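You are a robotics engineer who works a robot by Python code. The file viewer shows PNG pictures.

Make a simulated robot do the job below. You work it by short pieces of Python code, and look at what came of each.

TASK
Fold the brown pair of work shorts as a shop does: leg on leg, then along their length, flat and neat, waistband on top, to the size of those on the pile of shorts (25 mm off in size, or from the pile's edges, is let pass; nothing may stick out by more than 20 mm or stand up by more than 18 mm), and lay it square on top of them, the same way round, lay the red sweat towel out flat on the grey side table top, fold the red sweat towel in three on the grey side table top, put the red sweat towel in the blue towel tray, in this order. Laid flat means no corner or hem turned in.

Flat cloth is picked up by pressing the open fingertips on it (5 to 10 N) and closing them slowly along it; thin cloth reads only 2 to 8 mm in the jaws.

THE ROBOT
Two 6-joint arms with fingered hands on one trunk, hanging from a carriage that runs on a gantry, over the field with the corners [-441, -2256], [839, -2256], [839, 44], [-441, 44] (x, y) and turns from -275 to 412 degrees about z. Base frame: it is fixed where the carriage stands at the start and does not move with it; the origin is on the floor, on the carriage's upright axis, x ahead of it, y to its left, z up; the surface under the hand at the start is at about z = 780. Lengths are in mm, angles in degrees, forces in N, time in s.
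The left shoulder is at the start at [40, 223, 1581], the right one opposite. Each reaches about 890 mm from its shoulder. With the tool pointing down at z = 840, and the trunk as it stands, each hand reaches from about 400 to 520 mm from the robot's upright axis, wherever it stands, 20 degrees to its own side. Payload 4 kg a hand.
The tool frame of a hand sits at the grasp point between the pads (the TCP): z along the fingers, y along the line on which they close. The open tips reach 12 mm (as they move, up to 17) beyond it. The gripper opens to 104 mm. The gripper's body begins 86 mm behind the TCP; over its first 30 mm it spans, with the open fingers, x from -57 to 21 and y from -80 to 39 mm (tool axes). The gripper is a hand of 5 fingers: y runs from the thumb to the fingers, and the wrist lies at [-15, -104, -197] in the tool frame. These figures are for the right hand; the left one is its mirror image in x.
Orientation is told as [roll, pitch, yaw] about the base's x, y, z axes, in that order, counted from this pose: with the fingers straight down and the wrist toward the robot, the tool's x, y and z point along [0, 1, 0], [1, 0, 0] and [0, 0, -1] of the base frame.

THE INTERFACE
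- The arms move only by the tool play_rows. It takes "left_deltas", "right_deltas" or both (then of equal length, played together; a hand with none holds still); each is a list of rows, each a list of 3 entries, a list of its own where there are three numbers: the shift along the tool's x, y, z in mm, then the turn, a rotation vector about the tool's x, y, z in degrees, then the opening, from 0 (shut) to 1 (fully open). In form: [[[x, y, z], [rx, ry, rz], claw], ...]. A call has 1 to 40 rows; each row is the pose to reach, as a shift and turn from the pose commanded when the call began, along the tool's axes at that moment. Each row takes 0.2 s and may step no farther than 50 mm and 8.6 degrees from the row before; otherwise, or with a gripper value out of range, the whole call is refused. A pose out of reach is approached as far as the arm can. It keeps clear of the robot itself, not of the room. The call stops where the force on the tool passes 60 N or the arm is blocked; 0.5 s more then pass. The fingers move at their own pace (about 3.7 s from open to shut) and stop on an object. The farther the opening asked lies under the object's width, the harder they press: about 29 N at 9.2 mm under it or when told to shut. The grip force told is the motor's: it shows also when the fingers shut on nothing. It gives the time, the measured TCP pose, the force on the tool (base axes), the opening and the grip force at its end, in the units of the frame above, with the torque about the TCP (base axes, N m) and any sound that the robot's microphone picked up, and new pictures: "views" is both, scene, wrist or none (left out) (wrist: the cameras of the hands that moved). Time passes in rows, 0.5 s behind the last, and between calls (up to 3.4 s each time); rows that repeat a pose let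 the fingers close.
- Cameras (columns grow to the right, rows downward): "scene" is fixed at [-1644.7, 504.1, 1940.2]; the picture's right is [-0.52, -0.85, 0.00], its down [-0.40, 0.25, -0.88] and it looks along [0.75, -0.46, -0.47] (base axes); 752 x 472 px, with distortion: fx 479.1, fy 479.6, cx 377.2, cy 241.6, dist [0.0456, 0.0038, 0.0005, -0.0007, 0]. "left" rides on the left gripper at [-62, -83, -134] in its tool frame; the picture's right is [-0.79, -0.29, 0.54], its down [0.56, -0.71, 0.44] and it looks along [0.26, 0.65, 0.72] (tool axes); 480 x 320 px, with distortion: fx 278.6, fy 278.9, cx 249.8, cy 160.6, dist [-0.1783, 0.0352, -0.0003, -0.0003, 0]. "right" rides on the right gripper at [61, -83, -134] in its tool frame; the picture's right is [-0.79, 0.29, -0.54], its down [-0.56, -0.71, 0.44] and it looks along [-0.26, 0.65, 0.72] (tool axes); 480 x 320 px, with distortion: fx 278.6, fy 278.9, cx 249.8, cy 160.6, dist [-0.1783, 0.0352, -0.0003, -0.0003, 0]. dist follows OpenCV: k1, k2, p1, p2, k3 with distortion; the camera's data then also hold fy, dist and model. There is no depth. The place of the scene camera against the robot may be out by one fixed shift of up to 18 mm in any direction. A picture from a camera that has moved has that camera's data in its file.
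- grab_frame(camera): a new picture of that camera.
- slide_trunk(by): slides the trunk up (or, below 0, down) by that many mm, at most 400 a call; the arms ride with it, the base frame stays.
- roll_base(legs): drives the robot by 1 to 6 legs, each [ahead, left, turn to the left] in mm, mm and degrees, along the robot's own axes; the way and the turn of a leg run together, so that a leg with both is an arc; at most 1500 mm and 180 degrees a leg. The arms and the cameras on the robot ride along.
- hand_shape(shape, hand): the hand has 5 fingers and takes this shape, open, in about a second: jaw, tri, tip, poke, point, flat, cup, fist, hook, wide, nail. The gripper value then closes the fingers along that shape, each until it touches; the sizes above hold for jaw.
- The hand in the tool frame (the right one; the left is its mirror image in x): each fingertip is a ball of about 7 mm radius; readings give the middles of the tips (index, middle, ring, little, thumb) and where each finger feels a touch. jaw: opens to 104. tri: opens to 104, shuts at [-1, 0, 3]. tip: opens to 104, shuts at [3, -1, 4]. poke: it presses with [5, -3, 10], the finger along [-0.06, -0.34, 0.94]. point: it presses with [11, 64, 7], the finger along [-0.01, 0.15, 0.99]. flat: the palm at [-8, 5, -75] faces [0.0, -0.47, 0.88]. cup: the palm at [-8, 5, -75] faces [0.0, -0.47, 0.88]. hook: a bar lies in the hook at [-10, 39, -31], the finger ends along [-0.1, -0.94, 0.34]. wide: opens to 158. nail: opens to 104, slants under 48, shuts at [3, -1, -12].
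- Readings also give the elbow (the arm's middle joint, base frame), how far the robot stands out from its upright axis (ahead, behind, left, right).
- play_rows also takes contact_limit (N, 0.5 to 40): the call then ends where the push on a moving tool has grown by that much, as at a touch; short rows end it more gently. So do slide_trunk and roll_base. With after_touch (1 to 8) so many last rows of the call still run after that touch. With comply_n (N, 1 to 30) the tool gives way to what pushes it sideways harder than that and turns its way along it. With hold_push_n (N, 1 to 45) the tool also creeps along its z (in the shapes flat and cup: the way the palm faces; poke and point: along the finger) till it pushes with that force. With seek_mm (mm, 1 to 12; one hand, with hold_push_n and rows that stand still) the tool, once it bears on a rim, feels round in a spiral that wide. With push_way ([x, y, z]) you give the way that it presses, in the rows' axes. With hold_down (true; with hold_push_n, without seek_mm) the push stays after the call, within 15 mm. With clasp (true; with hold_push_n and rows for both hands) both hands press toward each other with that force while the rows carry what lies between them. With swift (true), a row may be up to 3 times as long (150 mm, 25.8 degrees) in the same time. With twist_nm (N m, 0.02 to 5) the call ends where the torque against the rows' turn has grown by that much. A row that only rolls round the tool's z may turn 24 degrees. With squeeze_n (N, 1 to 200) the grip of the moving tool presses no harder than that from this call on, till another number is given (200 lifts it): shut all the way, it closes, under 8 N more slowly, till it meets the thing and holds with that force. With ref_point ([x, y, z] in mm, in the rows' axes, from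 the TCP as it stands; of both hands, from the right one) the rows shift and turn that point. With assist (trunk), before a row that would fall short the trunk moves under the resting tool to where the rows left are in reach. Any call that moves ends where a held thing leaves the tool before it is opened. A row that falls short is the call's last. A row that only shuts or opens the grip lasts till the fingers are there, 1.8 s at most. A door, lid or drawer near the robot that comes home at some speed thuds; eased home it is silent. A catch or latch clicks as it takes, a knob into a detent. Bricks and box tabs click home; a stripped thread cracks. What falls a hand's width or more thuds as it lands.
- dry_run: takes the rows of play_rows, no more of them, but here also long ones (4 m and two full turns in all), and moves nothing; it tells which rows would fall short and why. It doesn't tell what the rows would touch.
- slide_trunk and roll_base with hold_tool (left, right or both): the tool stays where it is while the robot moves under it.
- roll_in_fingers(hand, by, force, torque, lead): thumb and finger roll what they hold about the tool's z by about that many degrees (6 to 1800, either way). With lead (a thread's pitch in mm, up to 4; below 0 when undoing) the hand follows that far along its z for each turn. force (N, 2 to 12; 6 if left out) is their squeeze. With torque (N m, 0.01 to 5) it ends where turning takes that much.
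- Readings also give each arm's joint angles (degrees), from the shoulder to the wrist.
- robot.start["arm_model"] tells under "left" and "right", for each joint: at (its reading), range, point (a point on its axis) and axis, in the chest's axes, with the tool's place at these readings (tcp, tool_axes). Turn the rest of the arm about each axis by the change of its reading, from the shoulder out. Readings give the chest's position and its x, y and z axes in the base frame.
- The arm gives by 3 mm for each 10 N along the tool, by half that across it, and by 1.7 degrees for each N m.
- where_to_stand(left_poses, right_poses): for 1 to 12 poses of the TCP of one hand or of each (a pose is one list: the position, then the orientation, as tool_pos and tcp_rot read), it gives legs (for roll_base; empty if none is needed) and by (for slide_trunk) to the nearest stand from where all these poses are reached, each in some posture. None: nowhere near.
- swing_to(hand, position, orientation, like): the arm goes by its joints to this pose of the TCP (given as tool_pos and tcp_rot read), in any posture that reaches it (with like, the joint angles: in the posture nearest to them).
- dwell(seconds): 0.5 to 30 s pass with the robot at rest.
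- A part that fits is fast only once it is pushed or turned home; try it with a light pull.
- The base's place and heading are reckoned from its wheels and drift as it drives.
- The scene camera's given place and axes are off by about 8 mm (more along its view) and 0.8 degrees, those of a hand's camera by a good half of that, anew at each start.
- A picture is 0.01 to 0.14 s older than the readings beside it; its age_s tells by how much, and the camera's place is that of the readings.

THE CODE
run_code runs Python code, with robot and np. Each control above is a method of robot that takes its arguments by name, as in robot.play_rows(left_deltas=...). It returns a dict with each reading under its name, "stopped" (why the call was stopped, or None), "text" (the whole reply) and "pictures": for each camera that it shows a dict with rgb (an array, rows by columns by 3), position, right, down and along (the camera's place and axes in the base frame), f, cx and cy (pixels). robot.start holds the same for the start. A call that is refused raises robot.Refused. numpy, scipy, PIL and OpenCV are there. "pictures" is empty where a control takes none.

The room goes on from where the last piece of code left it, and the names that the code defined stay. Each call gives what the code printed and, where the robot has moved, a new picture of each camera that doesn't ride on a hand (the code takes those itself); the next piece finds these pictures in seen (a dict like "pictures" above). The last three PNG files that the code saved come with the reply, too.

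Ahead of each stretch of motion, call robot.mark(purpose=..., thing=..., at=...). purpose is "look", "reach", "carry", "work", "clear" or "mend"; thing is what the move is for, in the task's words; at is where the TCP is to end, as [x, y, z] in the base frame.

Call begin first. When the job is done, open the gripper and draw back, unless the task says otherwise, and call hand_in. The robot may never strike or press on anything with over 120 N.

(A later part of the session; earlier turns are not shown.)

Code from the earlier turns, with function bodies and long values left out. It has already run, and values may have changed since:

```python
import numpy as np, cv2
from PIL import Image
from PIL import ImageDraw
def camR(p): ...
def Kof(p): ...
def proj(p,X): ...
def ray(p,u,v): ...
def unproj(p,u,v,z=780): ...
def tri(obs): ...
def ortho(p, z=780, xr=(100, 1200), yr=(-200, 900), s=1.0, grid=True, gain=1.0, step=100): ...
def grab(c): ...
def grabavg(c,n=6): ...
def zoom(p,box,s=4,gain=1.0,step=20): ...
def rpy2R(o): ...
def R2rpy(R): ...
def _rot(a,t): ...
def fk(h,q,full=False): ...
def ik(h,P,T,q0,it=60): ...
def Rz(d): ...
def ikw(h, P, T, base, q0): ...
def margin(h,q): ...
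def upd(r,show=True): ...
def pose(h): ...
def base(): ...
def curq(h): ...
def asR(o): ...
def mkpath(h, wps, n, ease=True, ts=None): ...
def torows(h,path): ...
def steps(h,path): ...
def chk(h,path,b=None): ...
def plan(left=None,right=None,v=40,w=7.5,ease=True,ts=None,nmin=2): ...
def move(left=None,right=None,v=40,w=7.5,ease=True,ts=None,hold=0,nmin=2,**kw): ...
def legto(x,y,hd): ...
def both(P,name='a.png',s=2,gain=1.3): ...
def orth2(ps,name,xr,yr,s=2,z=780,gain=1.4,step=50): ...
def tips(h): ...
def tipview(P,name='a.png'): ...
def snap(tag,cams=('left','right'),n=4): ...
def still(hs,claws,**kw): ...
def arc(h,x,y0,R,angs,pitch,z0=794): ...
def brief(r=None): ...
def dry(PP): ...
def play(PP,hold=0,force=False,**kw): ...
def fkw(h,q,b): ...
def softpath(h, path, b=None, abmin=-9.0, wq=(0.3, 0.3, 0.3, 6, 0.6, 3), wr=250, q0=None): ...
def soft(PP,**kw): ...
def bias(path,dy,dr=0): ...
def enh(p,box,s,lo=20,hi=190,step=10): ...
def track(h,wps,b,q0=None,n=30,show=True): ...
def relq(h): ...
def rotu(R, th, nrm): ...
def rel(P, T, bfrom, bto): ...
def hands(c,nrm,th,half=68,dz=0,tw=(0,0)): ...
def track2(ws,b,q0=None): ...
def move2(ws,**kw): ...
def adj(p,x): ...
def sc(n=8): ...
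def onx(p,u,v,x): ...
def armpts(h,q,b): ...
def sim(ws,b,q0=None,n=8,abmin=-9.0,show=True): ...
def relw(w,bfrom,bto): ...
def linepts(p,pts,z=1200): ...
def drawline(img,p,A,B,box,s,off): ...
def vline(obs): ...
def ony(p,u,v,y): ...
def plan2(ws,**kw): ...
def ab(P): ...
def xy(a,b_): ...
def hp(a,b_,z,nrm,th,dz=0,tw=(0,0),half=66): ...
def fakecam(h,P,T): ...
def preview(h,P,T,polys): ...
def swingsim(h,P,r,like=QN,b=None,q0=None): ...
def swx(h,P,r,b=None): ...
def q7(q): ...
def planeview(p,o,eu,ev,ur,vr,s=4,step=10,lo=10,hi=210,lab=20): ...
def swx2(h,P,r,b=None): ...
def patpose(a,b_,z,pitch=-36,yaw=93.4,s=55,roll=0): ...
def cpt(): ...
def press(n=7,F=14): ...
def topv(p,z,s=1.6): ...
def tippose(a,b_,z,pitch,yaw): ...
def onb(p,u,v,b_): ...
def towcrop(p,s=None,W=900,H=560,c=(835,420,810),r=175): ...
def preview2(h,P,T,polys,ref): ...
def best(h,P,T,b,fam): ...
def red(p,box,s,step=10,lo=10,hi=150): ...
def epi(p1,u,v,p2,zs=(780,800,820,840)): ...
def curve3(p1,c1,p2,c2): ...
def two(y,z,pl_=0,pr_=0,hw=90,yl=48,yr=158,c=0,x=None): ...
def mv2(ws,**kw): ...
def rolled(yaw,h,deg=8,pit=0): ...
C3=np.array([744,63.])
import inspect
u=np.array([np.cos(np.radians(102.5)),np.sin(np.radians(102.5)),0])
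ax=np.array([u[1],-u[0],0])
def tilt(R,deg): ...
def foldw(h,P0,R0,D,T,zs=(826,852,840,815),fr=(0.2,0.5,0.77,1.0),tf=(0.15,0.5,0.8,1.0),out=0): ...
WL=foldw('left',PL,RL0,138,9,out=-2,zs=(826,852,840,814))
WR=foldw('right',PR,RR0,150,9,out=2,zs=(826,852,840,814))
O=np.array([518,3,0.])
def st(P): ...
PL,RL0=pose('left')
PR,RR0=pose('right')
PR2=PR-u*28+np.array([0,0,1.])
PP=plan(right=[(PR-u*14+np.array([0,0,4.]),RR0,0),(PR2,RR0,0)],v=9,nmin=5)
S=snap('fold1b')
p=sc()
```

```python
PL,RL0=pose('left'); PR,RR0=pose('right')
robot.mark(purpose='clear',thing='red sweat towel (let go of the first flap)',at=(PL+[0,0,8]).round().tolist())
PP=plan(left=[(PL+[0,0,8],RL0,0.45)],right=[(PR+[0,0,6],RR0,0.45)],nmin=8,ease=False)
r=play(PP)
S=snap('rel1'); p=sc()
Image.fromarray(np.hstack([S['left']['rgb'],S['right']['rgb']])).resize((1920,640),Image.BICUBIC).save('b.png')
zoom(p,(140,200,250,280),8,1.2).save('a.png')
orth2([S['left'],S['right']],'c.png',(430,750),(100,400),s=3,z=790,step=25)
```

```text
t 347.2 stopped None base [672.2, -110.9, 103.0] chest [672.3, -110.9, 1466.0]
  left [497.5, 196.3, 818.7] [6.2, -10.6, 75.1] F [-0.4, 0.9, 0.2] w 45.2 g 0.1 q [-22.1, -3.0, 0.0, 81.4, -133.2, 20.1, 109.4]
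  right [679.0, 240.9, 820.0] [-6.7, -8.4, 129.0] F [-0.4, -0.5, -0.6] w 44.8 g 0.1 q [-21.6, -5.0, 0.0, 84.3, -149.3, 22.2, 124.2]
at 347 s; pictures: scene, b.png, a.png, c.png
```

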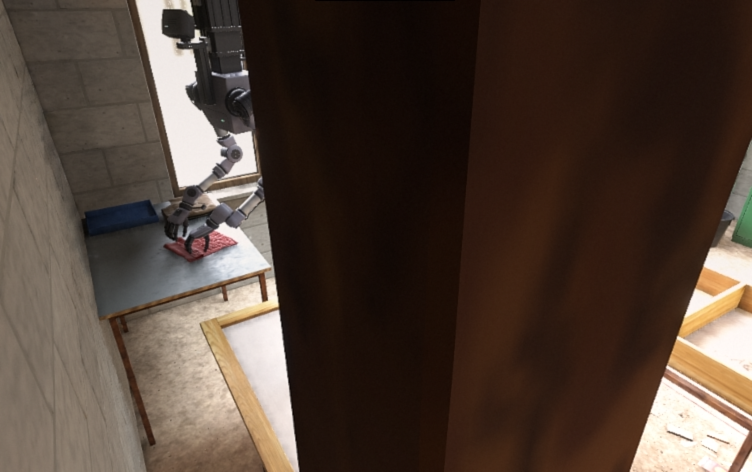

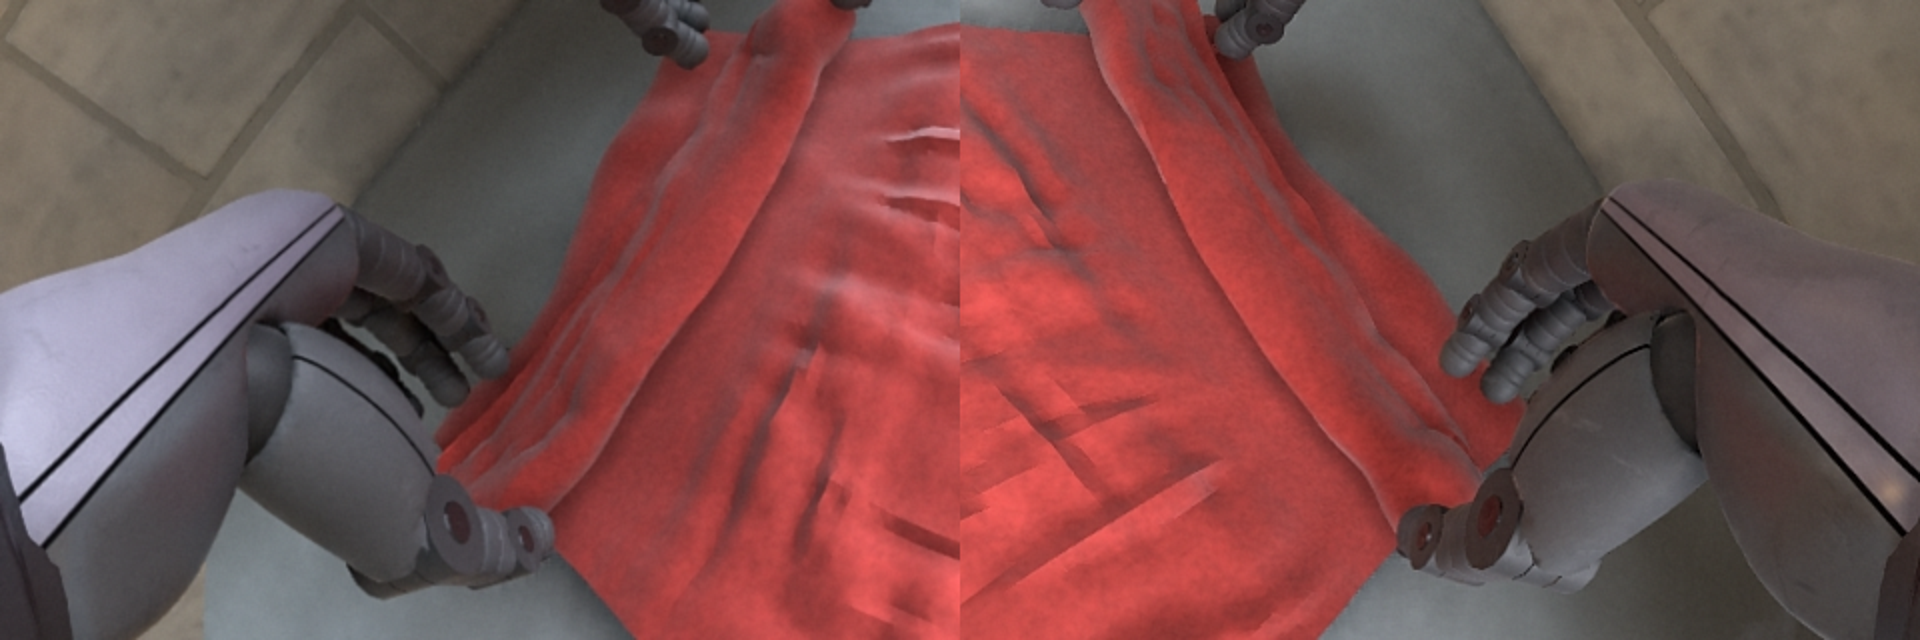

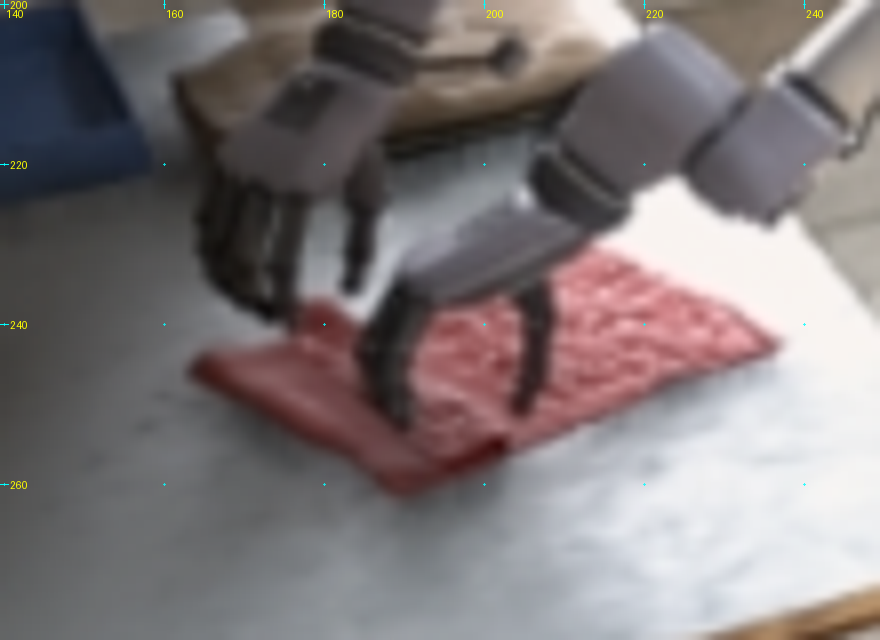

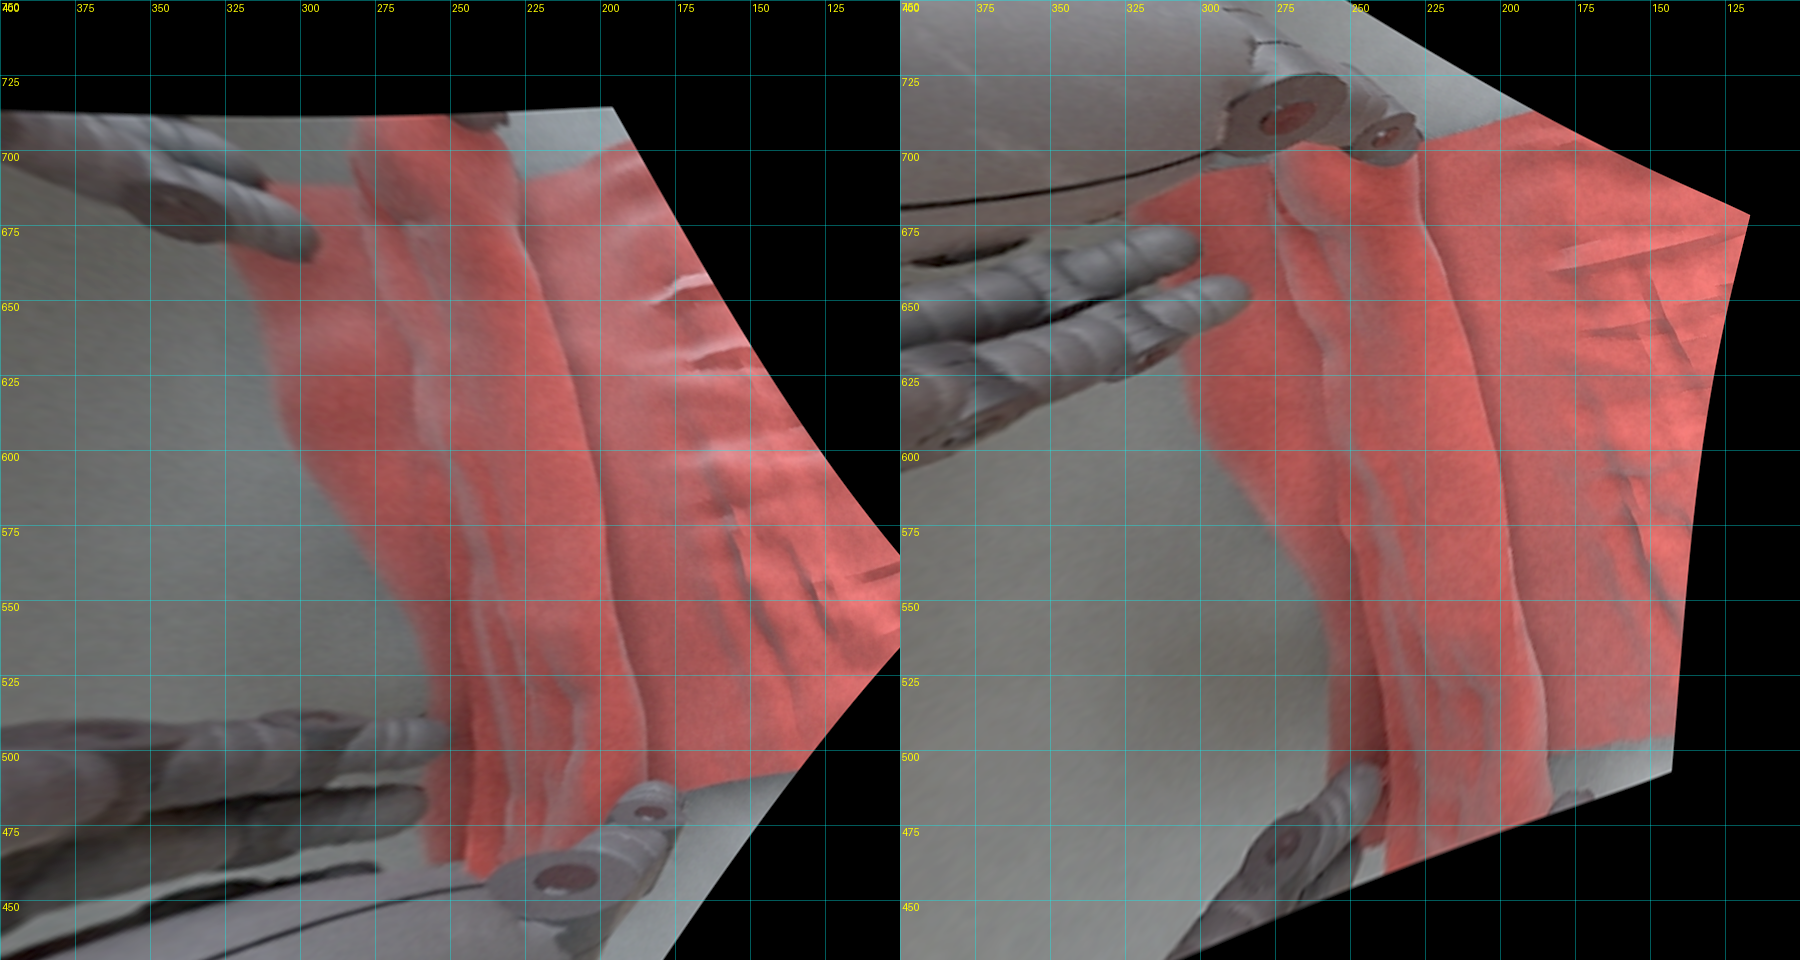

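```python
S=snap('rel1b',n=8); p=sc(16)
red(S['left'],(200,0,460,290),4,20,20,170).save('a.png')
red(S['right'],(40,0,300,290),4,20,20,170).save('b.png')
red(p,(158,228,215,266),22,5,20,220).save('c.png')
print(S['left']['position'],S['right']['position'],tips('left').round(),tips('right').round())
```

```text
[547.5  74.  926.9] [684.5 115.2 932.4] [[513. 224. 819.]
 [494. 228. 821.]
 [477. 232. 828.]
 [458. 235. 841.]
 [490. 168. 810.]] [[654. 259. 819.]
 [668. 271. 821.]
 [683. 282. 828.]
 [699. 293. 842.]
 [698. 218. 813.]]
at 347 s; pictures: a.png, b.png, c.png
```

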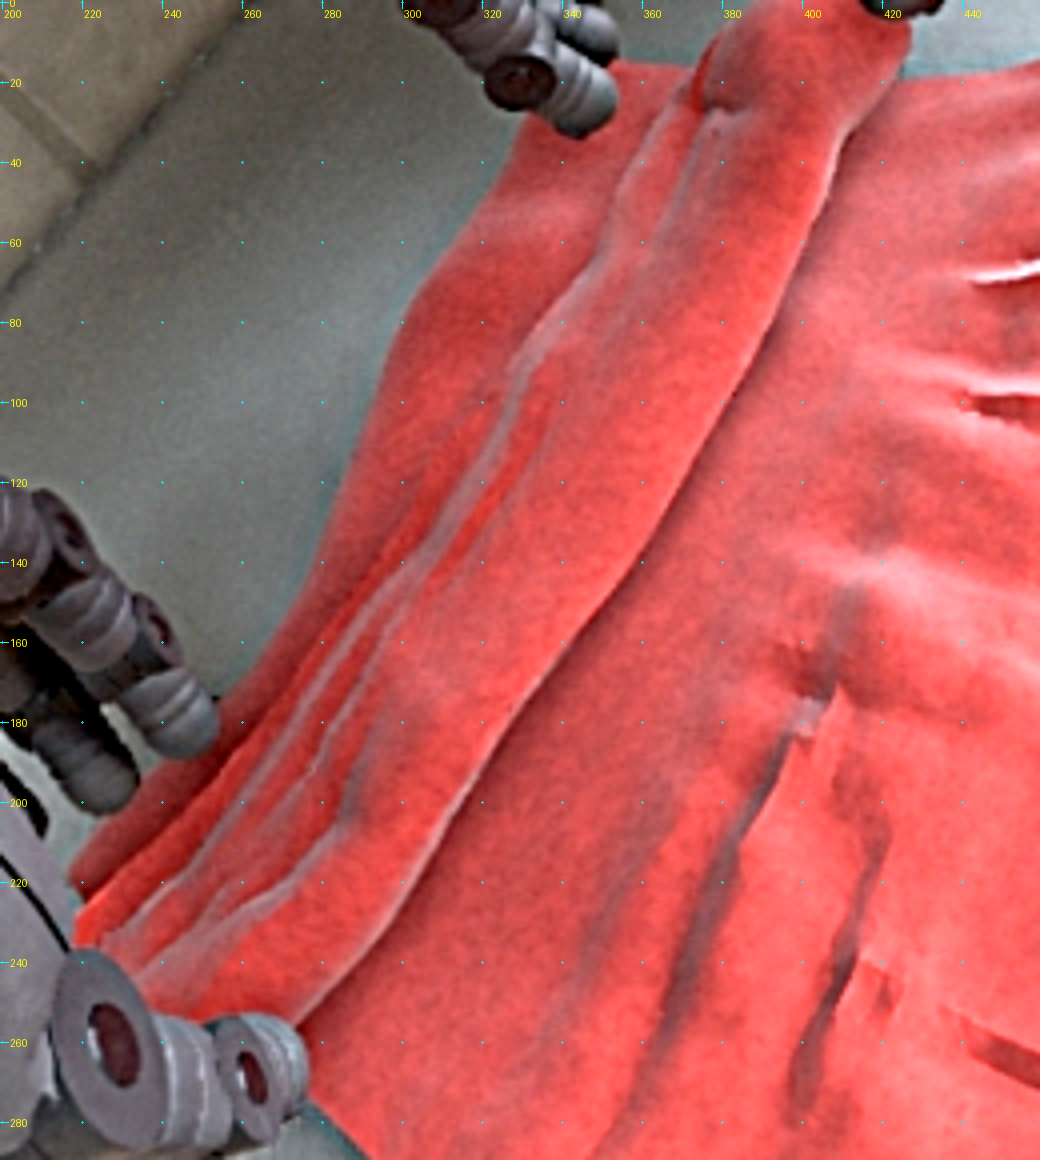

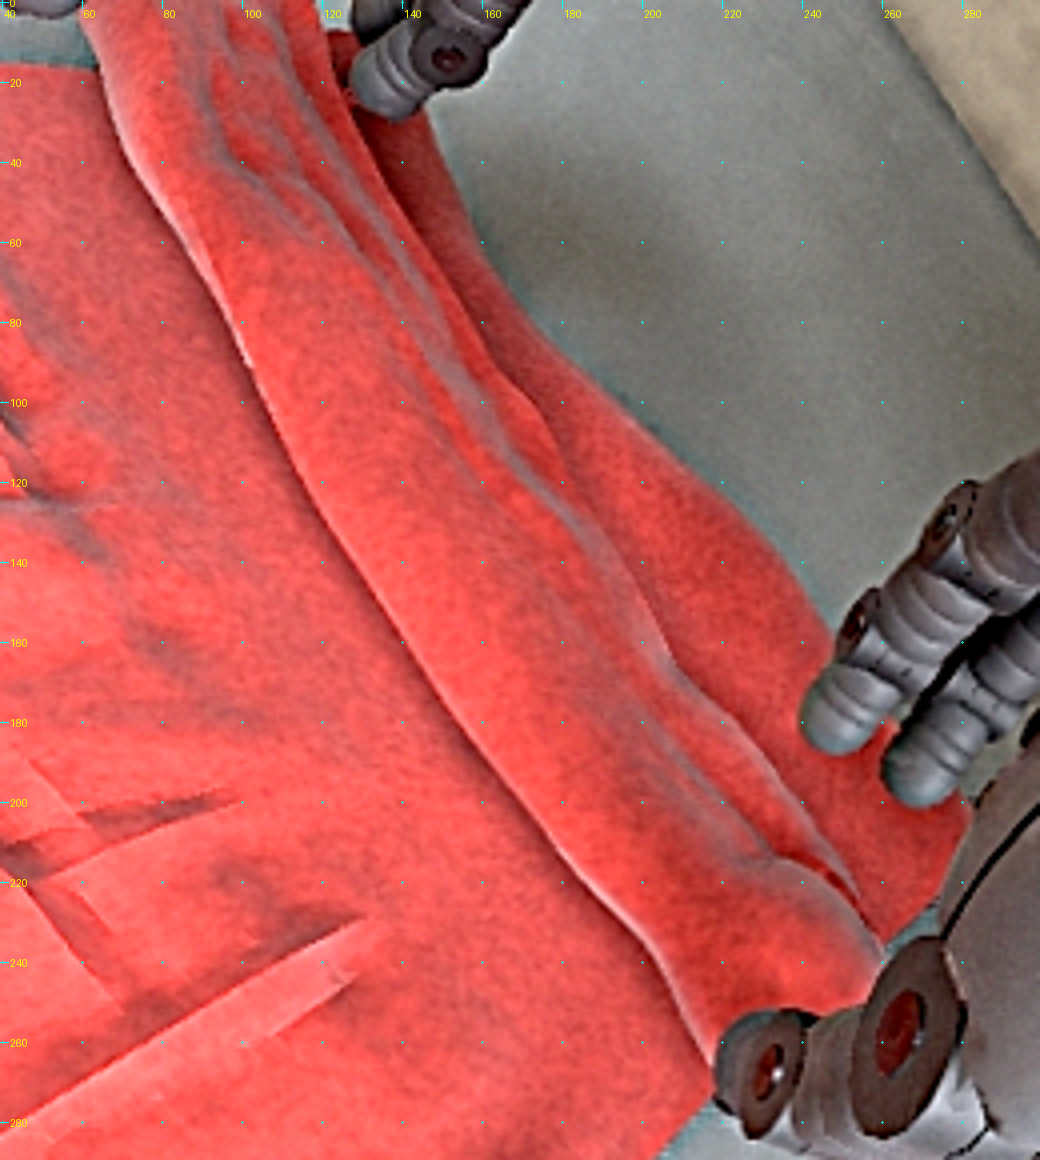

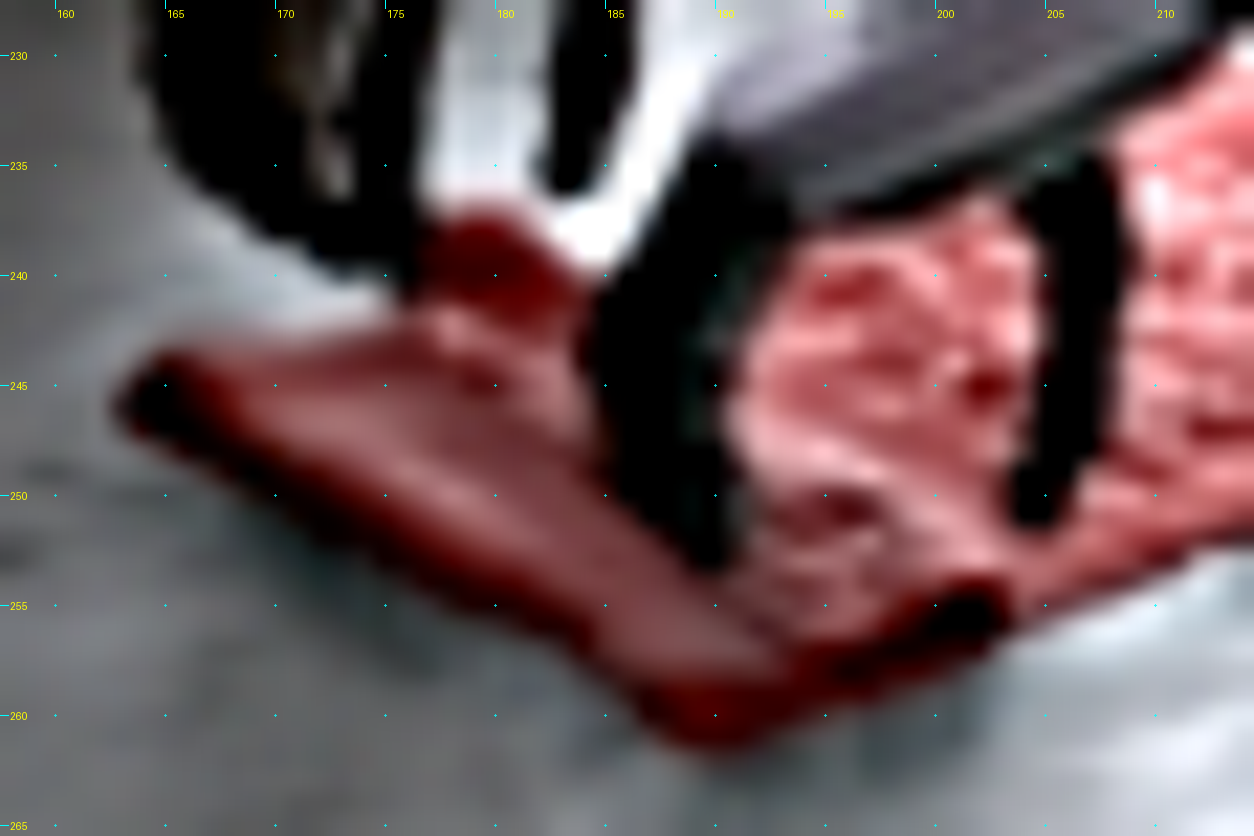

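```python
L,Rr=S['left'],S['right']
for a,b in [((284,206),(95,38)),((377,27),(224,215)),((303,73),(235,137)),((347,66),(207,166))]:
    X,e=tri([(L,*a),(Rr,*b)]); print(X.round(),st(X),e)
def warp(p,z,ar,tr,s=1.0):
    A,T=np.meshgrid(np.arange(ar[0],ar[1],1/s),np.arange(tr[1],tr[0],-1/s))
    X=O+A.ravel()[:,None]*ax+T.ravel()[:,None]*u; X[:,2]=z
    uv=proj(p,X).astype(np.float32); g=p['rgb'].astype(np.float32)
    return cv2.remap(g,uv[:,0].reshape(A.shape),uv[:,1].reshape(A.shape),cv2.INTER_CUBIC,borderValue=0)
def sweep(L,Rr,ar,tr,zs,win=6,hp=4):
    C=[]
    for z in zs:
        a=np.log(warp(L,z,ar,tr).clip(1,255)); b=np.log(warp(Rr,z,ar,tr).clip(1,255))
        a=cv2.GaussianBlur(a,(0,0),0.7)-cv2.GaussianBlur(a,(0,0),hp); b=cv2.GaussianBlur(b,(0,0),0.7)-cv2.GaussianBlur(b,(0,0),hp)
        G=lambda x:cv2.GaussianBlur(x.sum(2),(0,0),win)
        C.append(G(a*b)/np.sqrt(G(a*a)*G(b*b)+1e-12))
    C=np.array(C); return np.array(zs)[C.argmax(0)],C.max(0)
ar=(-20,260); tr=(110,300)
Z,Q=sweep(L,Rr,ar,tr,np.arange(772,822,1.),win=5,hp=2.5)
for t in range(280,120,-10):
    print(t,' '.join(('%4d'%Z[tr[1]-t,a-ar[0]] if Q[tr[1]-t,a-ar[0]]>0.45 else '   .') for a in range(0,250,15)))
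ims=[Image.fromarray((255*(warp(q,797,ar,tr,3).clip(0,255)/200).clip(0,1)**0.8).astype(np.uint8)) for q in (L,Rr)]
im=Image.new('RGB',(ims[0].width*2,ims[0].height))
for i,x in enumerate(ims):
    d=ImageDraw.Draw(x,'RGBA')
    for a in range(0,260,20):
        d.text(((a-ar[0])*3,2),str(a),fill='yellow')
        for t in range(120,300,10): c,r_=(a-ar[0])*3,(tr[1]-t)*3; d.ellipse([c-1,r_-1,c+1,r_+1],fill='cyan')
    for t in range(120,300,10): d.text((2,(tr[1]-t)*3-5),str(t),fill='yellow')
    im.paste(x,(i*x.width,0))
im.save('a.png')
print([ (st(x),round(x[2])) for x in tips('left')],[ (st(x),round(x[2])) for x in tips('right')])
```

```text
[517. 205. 791.] [ 42. 198.] [array([1.9, 1.1]), array([ 1.6, -1.2])]
[670. 253. 795.] [202. 211.] [array([4.6, 1.8]), array([ 4.3, -3.9])]
[610. 305. 790.] [155. 275.] [array([0.8, 0.5]), array([ 0.8, -0.6])]
[631. 261. 788.] [166. 228.] [array([1.7, 0.8]), array([ 1.6, -1.3])]
280    .  816    .    .    .    .    .    .    .  775    .    .    .  775    .    .  816
270    .  811    .    .    .    .    .    .    .    .    .    .    .    .    .  814    .
260  793  810    .    .    .    .    .    .    .    .    .    .    .    .    .  812    .
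250  775    .    .    .    .    .    .    .    .  772    .  807    .    .    .    .    .
240    .    .    .    .    .    .    .    .    .  776    .  814    .    .    .    .    .
230    .    .    .    .    .    .    .    .    .  778    .  821    .    .  819  802    .
220    .    .  803  804    .    .    .    .    .    .  801    .    .    .    .    .    .
210    .    .    .  806    .    .    .    .    .    .  803    .    .    .    .    .    .
200    .    .  797  809    .    .    .  806    .    .    .    .    .    .    .    .    .
190    .    .  788    .  817    .    .  809    .    .  821    .    .    .    .    .    .
180  774    .  791  798    .  800  798  794  801  800    .    .    .    .    .  777    .
170  774    .  791  799  809  810  797  795  805  807  809    .    .    .    .  778    .
160    .    .    .  800  810  811  799  798  805  809  817    .    .    .    .    .    .
150    .    .    .    .  772  815    .    .  810  814  820  778  780    .    .    .  784
140    .    .    .    .    .    .    .    .  779  780  780    .    .    .    .    .    .
130    .    .    .    .    .    .    .    .  780    .    .    .    .    .    .    .    .
[(array([ 42., 217.]), 819), (array([ 26., 225.]), 821), (array([ 10., 232.]), 828), (array([ -8., 240.]), 841), (array([  8., 167.]), 810)] [(array([189., 221.]), 819), (array([205., 229.]), 821), (array([221., 236.]), 828), (array([240., 244.]), 842), (array([222., 171.]), 813)]
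at 347 s; pictures: a.png
```

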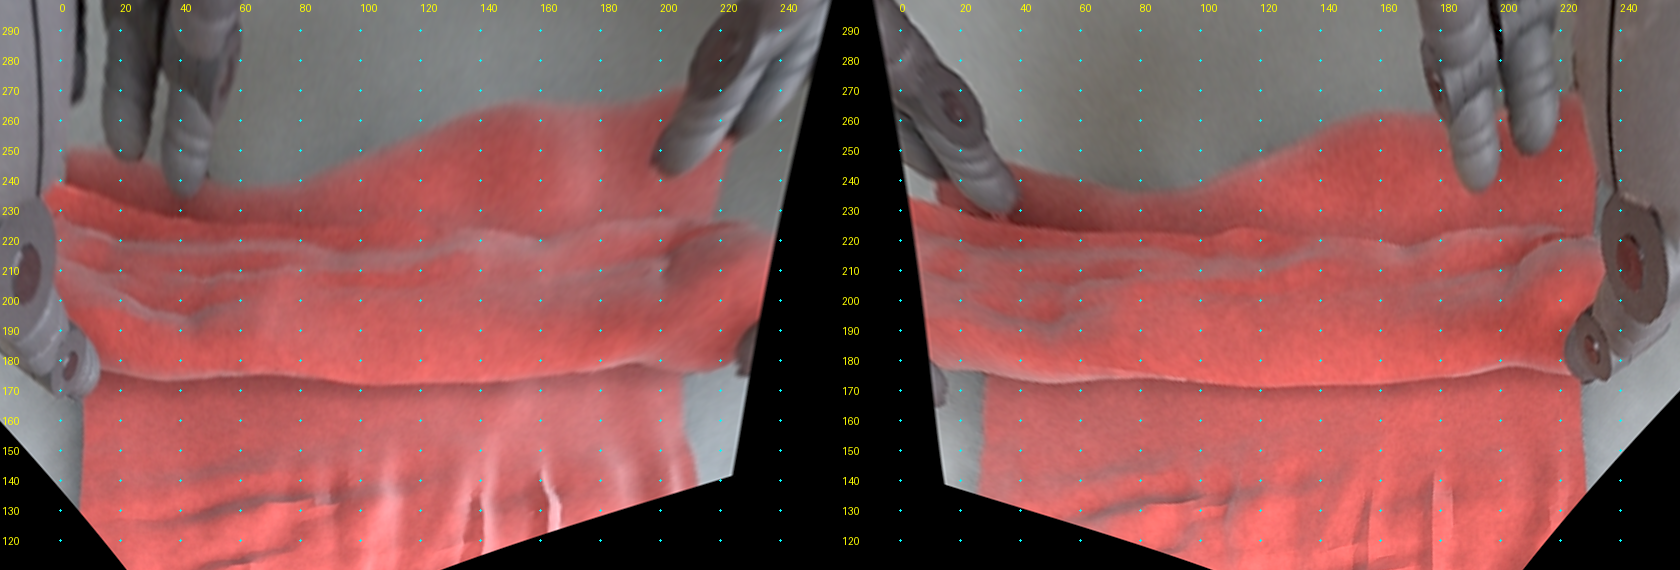

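```python
def W(a,t,z): P=O+a*ax+t*u; P[2]=z; return P
def tipoff(h,which,claw):
    w=104*claw/2+7.5; sg=1 if h=='right' else -1
    return {'thumb':np.array([0,-w,3.2]),'index':np.array([8.5*sg,w,3.8]),'middle':np.array([-9.8*sg,w,3.6])}[which]
def at(h,which,claw,R,a,t,z): return (W(a,t,z)-R@tipoff(h,which,claw),R,claw)
def Rh(h,inw,tl=0,roll=0): return tilt(rolled(102.5+(inw if h=='right' else -inw),h,roll),tl)
seq={}
for h,a0,t1 in(('left',25,192),('right',205,191)):
    R1=Rh(h,30,6); 
    push=[at(h,'thumb',0.55,R1,a0,160,803),at(h,'thumb',0.6,R1,a0,163,794.5),at(h,'thumb',0.6,R1,a0,t1,794.5)]
    R2=Rh(h,34,-2); ai=60 if h=='left' else 172
    sw=[at(h,'index',0.7,R2,ai,260,799),at(h,'index',0.7,R2,ai,215,798),at(h,'index',0.6,R2,ai,165,799),at(h,'index',0.5,R2,ai,140,825)]
    seq[h]=(push,sw); track(h,push+sw,base())
    P,R,c=push[-1]; print([ (st(P+R@tipoff(h,k,c)),(P+R@tipoff(h,k,c))[2].round()) for k in('thumb','index','middle')])
```

```text
left [518.7 198.6 809.5] [ 3.  -5.2 72.4] q [ -19.1   -3.8   81.6 -145.6   28.9  120.6] err 0.0 min|q5| 20 minab -4 dq 1
left [518.9 204.  801.2] [ 3.  -5.2 72.4] q [ -17.7   -3.9   78.6 -144.3   27.5  118.9] err 0.0 min|q5| 28 minab -4 dq 0
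left [512.6 232.3 801.2] [ 3.  -5.2 72.4] q [ -13.2   -3.7   75.4 -145.7   28.4  120.9] err 0.0 min|q5| 28 minab -4 dq 0
left [496.3 232.2 803.9] [-1.1  1.7 68.5] q [  -8.7   -0.4   76.  -149.7   41.7  127.4] err 0.0 min|q5| 29 minab -4 dq 0
left [506.  188.3 802.9] [-1.1  1.7 68.5] q [ -15.8   -0.5   81.7 -148.9   40.5  126.2] err 0.0 min|q5| 40 minab -0 dq 0
left [518.7 144.3 803.8] [-1.1  1.7 68.5] q [ -22.9   -1.    86.5 -148.    38.6  124.3] err 0.0 min|q5| 39 minab -1 dq 0
left [526.1 124.8 829.6] [-1.1  1.7 68.5] q [ -27.8   -1.4   94.9 -150.4   41.7  127. ] err 0.0 min|q5| 39 minab -1 dq 0
[(array([ 25., 192.]), np.float64(794.0)), (array([ 71., 254.]), np.float64(800.0)), (array([ 55., 264.]), np.float64(802.0))]
right [659.2 229.7 809.5] [ -3.   -5.2 132.6] q [ -19.4   -6.1   81.7 -149.1   28.   122.4] err 0.0 min|q5| 22 minab -6 dq 0
right [656.8 234.5 801.2] [ -3.   -5.2 132.6] q [ -17.9   -6.2   78.7 -147.8   26.6  120.9] err 0.0 min|q5| 27 minab -6 dq 0
right [650.8 261.9 801.2] [ -3.   -5.2 132.6] q [ -13.5   -5.8   75.6 -149.3   27.5  123.1] err 0.0 min|q5| 27 minab -6 dq 0
right [667.3 270.2 803.9] [  1.1   1.7 136.5] q [  -9.1   -2.3   76.4 -152.5   41.1  129.2] err 0.0 min|q5| 28 minab -6 dq 0
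right [677.1 226.2 802.9] [  1.1   1.7 136.5] q [ -16.2   -2.5   82.  -151.7   39.8  127.8] err 0.0 min|q5| 40 minab -3 dq 0
right [684.1 181.  803.8] [  1.1   1.7 136.5] q [ -23.2   -3.3   86.7 -150.8   37.9  125.6] err 0.0 min|q5| 38 minab -3 dq 0
right [685.7 160.2 829.6] [  1.1   1.7 136.5] q [ -28.2   -4.1   95.1 -153.2   41.   127.6] err 0.0 min|q5| 38 minab -4 dq 0
[(array([205., 191.]), np.float64(794.0)), (array([159., 253.]), np.float64(800.0)), (array([175., 263.]), np.float64(802.0))]
at 347 s; pictures: none, as the robot has not moved
```

```python
Wp={}
for h,a0,t1 in(('left',25,191),('right',205,190)):
    R1=Rh(h,30,6)
    Wp[h]=[at(h,'thumb',0.58,R1,a0,160,803),at(h,'thumb',0.68,R1,a0,163,794.5),at(h,'thumb',0.68,R1,a0,t1,794.5)]
robot.mark(purpose='mend',thing='red sweat towel (set the first flap, whose hem lies turned back)',at=Wp['left'][-1][0].round().tolist())
PP=plan(**Wp,v=8,nmin=11,ts=[1,1.7,3.4])
print(len(PP['left']),dry(PP))
r=play(PP)
def tview(ps,z,ar=(-30,270),tr=(90,320),s=3,name='a.png',hi=200):
    ims=[Image.fromarray((255*(warp(q,z,ar,tr,s).clip(0,255)/hi).clip(0,1)**0.8).astype(np.uint8)) for q in ps]
    im=Image.new('RGB',(ims[0].width*len(ims),ims[0].height))
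    for i,x in enumerate(ims):
        d=ImageDraw.Draw(x,'RGBA')
        for a in range(int(np.ceil(ar[0]/20)*20),ar[1],20):
            d.text(((a-ar[0])*s,2),str(a),fill='yellow')
            for t in range(int(np.ceil(tr[0]/10)*10),tr[1],10): c,r_=(a-ar[0])*s,(tr[1]-t)*s; d.ellipse([c-1,r_-1,c+1,r_+1],fill='cyan')
        for t in range(int(np.ceil(tr[0]/10)*10),tr[1],10): d.text((2,(tr[1]-t)*s-5),str(t),fill='yellow')
        im.paste(x,(i*x.width,0))
    im.save(name)
S=snap('push1'); p=sc()
Image.fromarray(np.hstack([S['left']['rgb'],S['right']['rgb']])).resize((1920,640),Image.BICUBIC).save('b.png')
tview([S['left'],S['right']],793); tview([p],786,tr=(-20,320),s=2,name='c.png',hi=255)
def tipst(): 
    for h in('left','right'): print(h,[ (*st(x).astype(int).tolist(),round(x[2])) for x in tips(h)])
tipst()
```

```text
11 []
t 349.7 stopped None base [672.2, -110.9, 103.0] chest [672.3, -110.7, 1466.0]
  left [513.5, 235.4, 801.8] [3.0, -5.4, 72.8] F [-0.5, 0.2, 0.6] w 70.4 g 0.1 q [-12.9, -4.0, 0.0, 75.2, -146.3, 28.2, 121.5]
  right [648.3, 264.5, 801.2] [-3.3, -5.1, 132.8] F [-0.5, -0.7, 0.1] w 71.6 g 0.1 q [-13.1, -6.0, 0.0, 75.4, -150.2, 27.6, 123.6]
left [(75, 261, 801), (58, 269, 802), (41, 278, 807), (20, 286, 820), (25, 190, 795)]
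right [(154, 260, 800), (171, 269, 802), (188, 278, 807), (209, 285, 820), (205, 190, 794)]
at 350 s; pictures: scene, b.png, a.png, c.png
```

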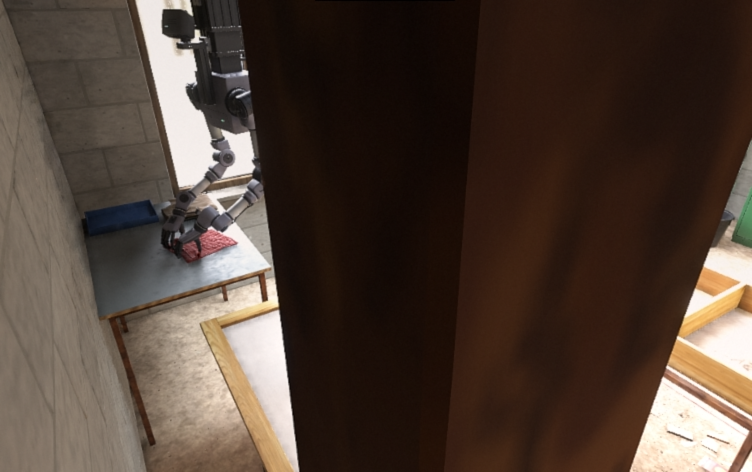

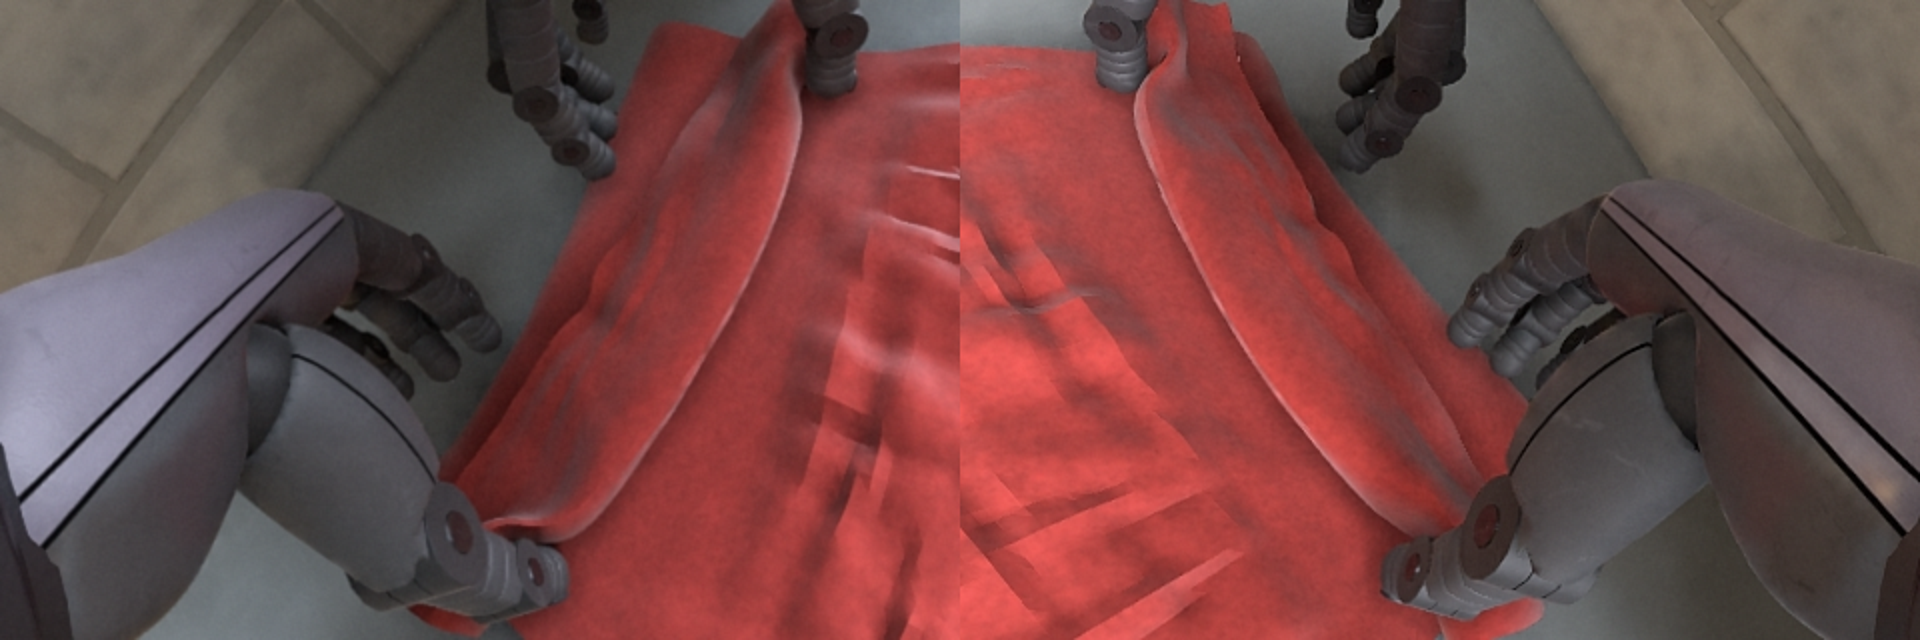

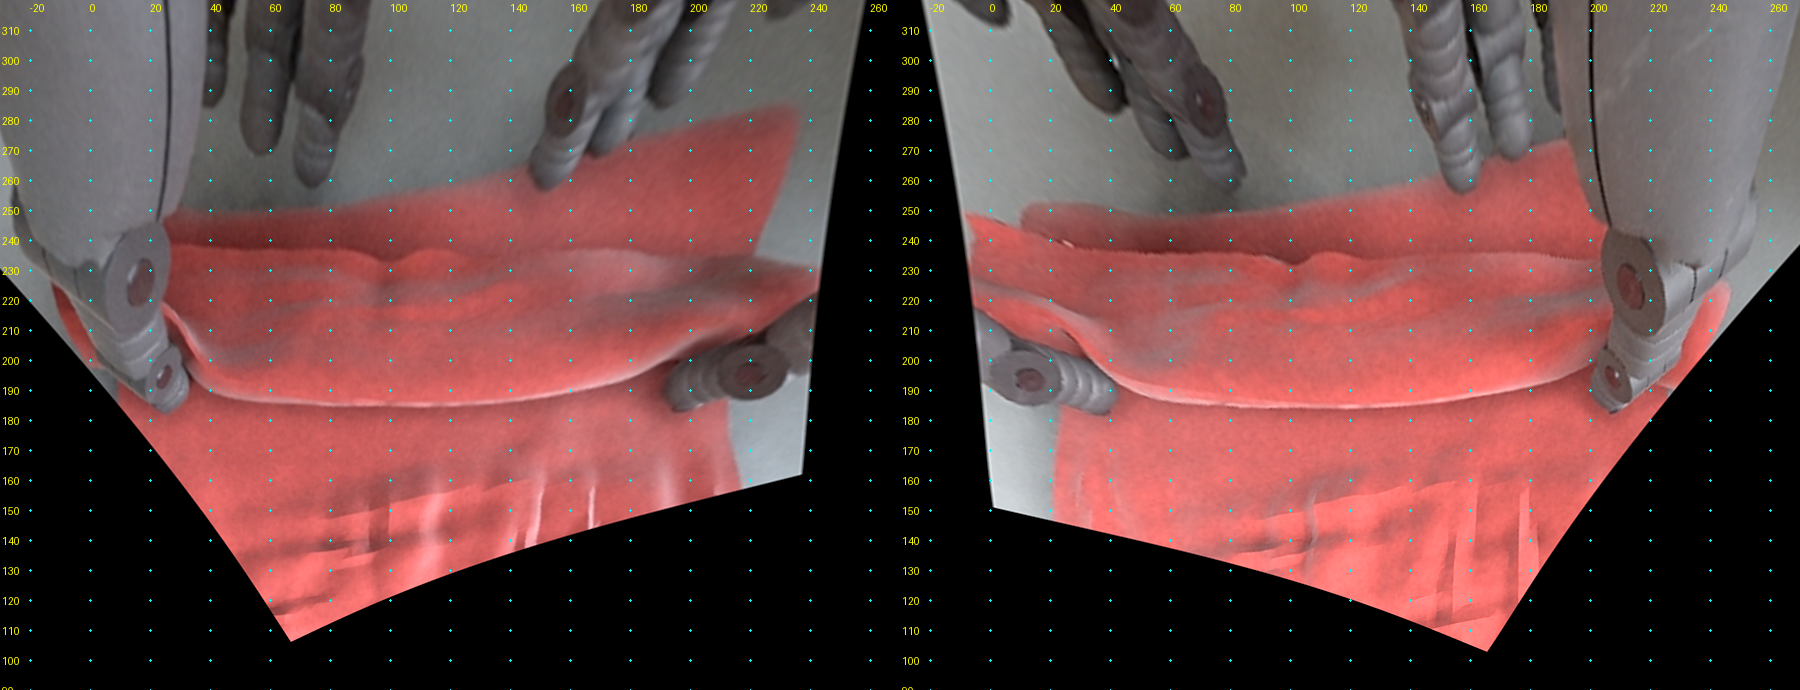

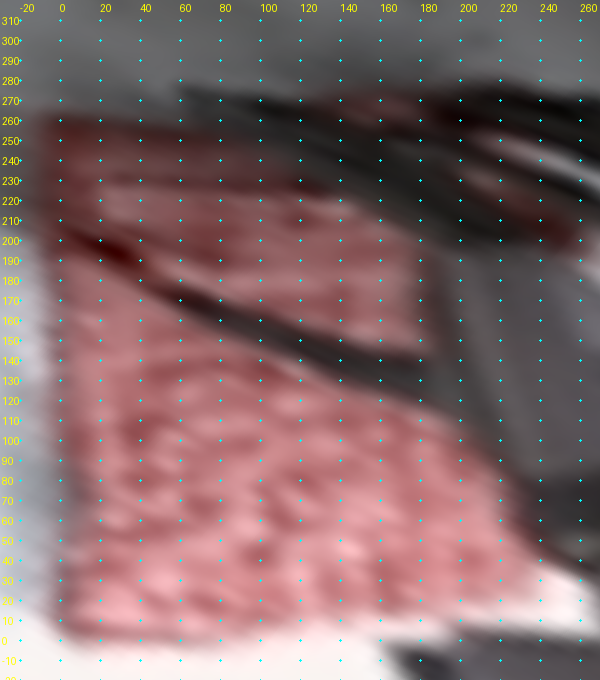

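```python
Wp={}
for h,a1,a2,z1 in(('left',68,56,800.5),('right',162,175,799.)):
    Wp[h]=[at(h,'index',0.68,Rh(h,31,2),a1,247,z1),at(h,'index',0.68,Rh(h,33,-2),(a1+a2)/2,215,797.5),at(h,'index',0.62,Rh(h,34,-2),a2,160,797.5)]
robot.mark(purpose='mend',thing='red sweat towel (unroll the turned-back hem)',at=Wp['left'][-1][0].round().tolist())
PP=plan(**Wp,v=11,nmin=11)
print(len(PP['left']),dry(PP))
r=play(PP)
S=snap('sweep1'); p=sc()
Image.fromarray(np.hstack([S['left']['rgb'],S['right']['rgb']])).resize((1920,640),Image.BICUBIC).save('b.png')
tview([S['left'],S['right']],788,tr=(40,300)); tview([p],786,tr=(-20,320),s=2,name='c.png',hi=255)
tipst()
```

```text
14 []
t 353.0 stopped None base [672.2, -110.9, 103.0] chest [672.3, -110.8, 1466.0]
  left [515.7, 137.5, 802.6] [-1.0, 1.7, 68.5] F [-0.7, 0.4, 0.7] w 65.2 g 0.0 q [-23.7, -0.5, 0.0, 86.8, -147.2, 38.1, 123.8]
  right [688.4, 175.9, 802.4] [1.2, 1.3, 136.6] F [-0.9, 0.0, 0.1] w 65.2 g 0.0 q [-24.2, -2.8, 0.0, 86.7, -149.1, 37.0, 124.3]
left [(56, 160, 798), (41, 170, 797), (25, 180, 801), (6, 194, 812), (5, 99, 800)]
right [(174, 160, 798), (190, 171, 797), (206, 181, 801), (224, 195, 813), (226, 99, 800)]
at 353 s; pictures: scene, b.png, a.png, c.png
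```

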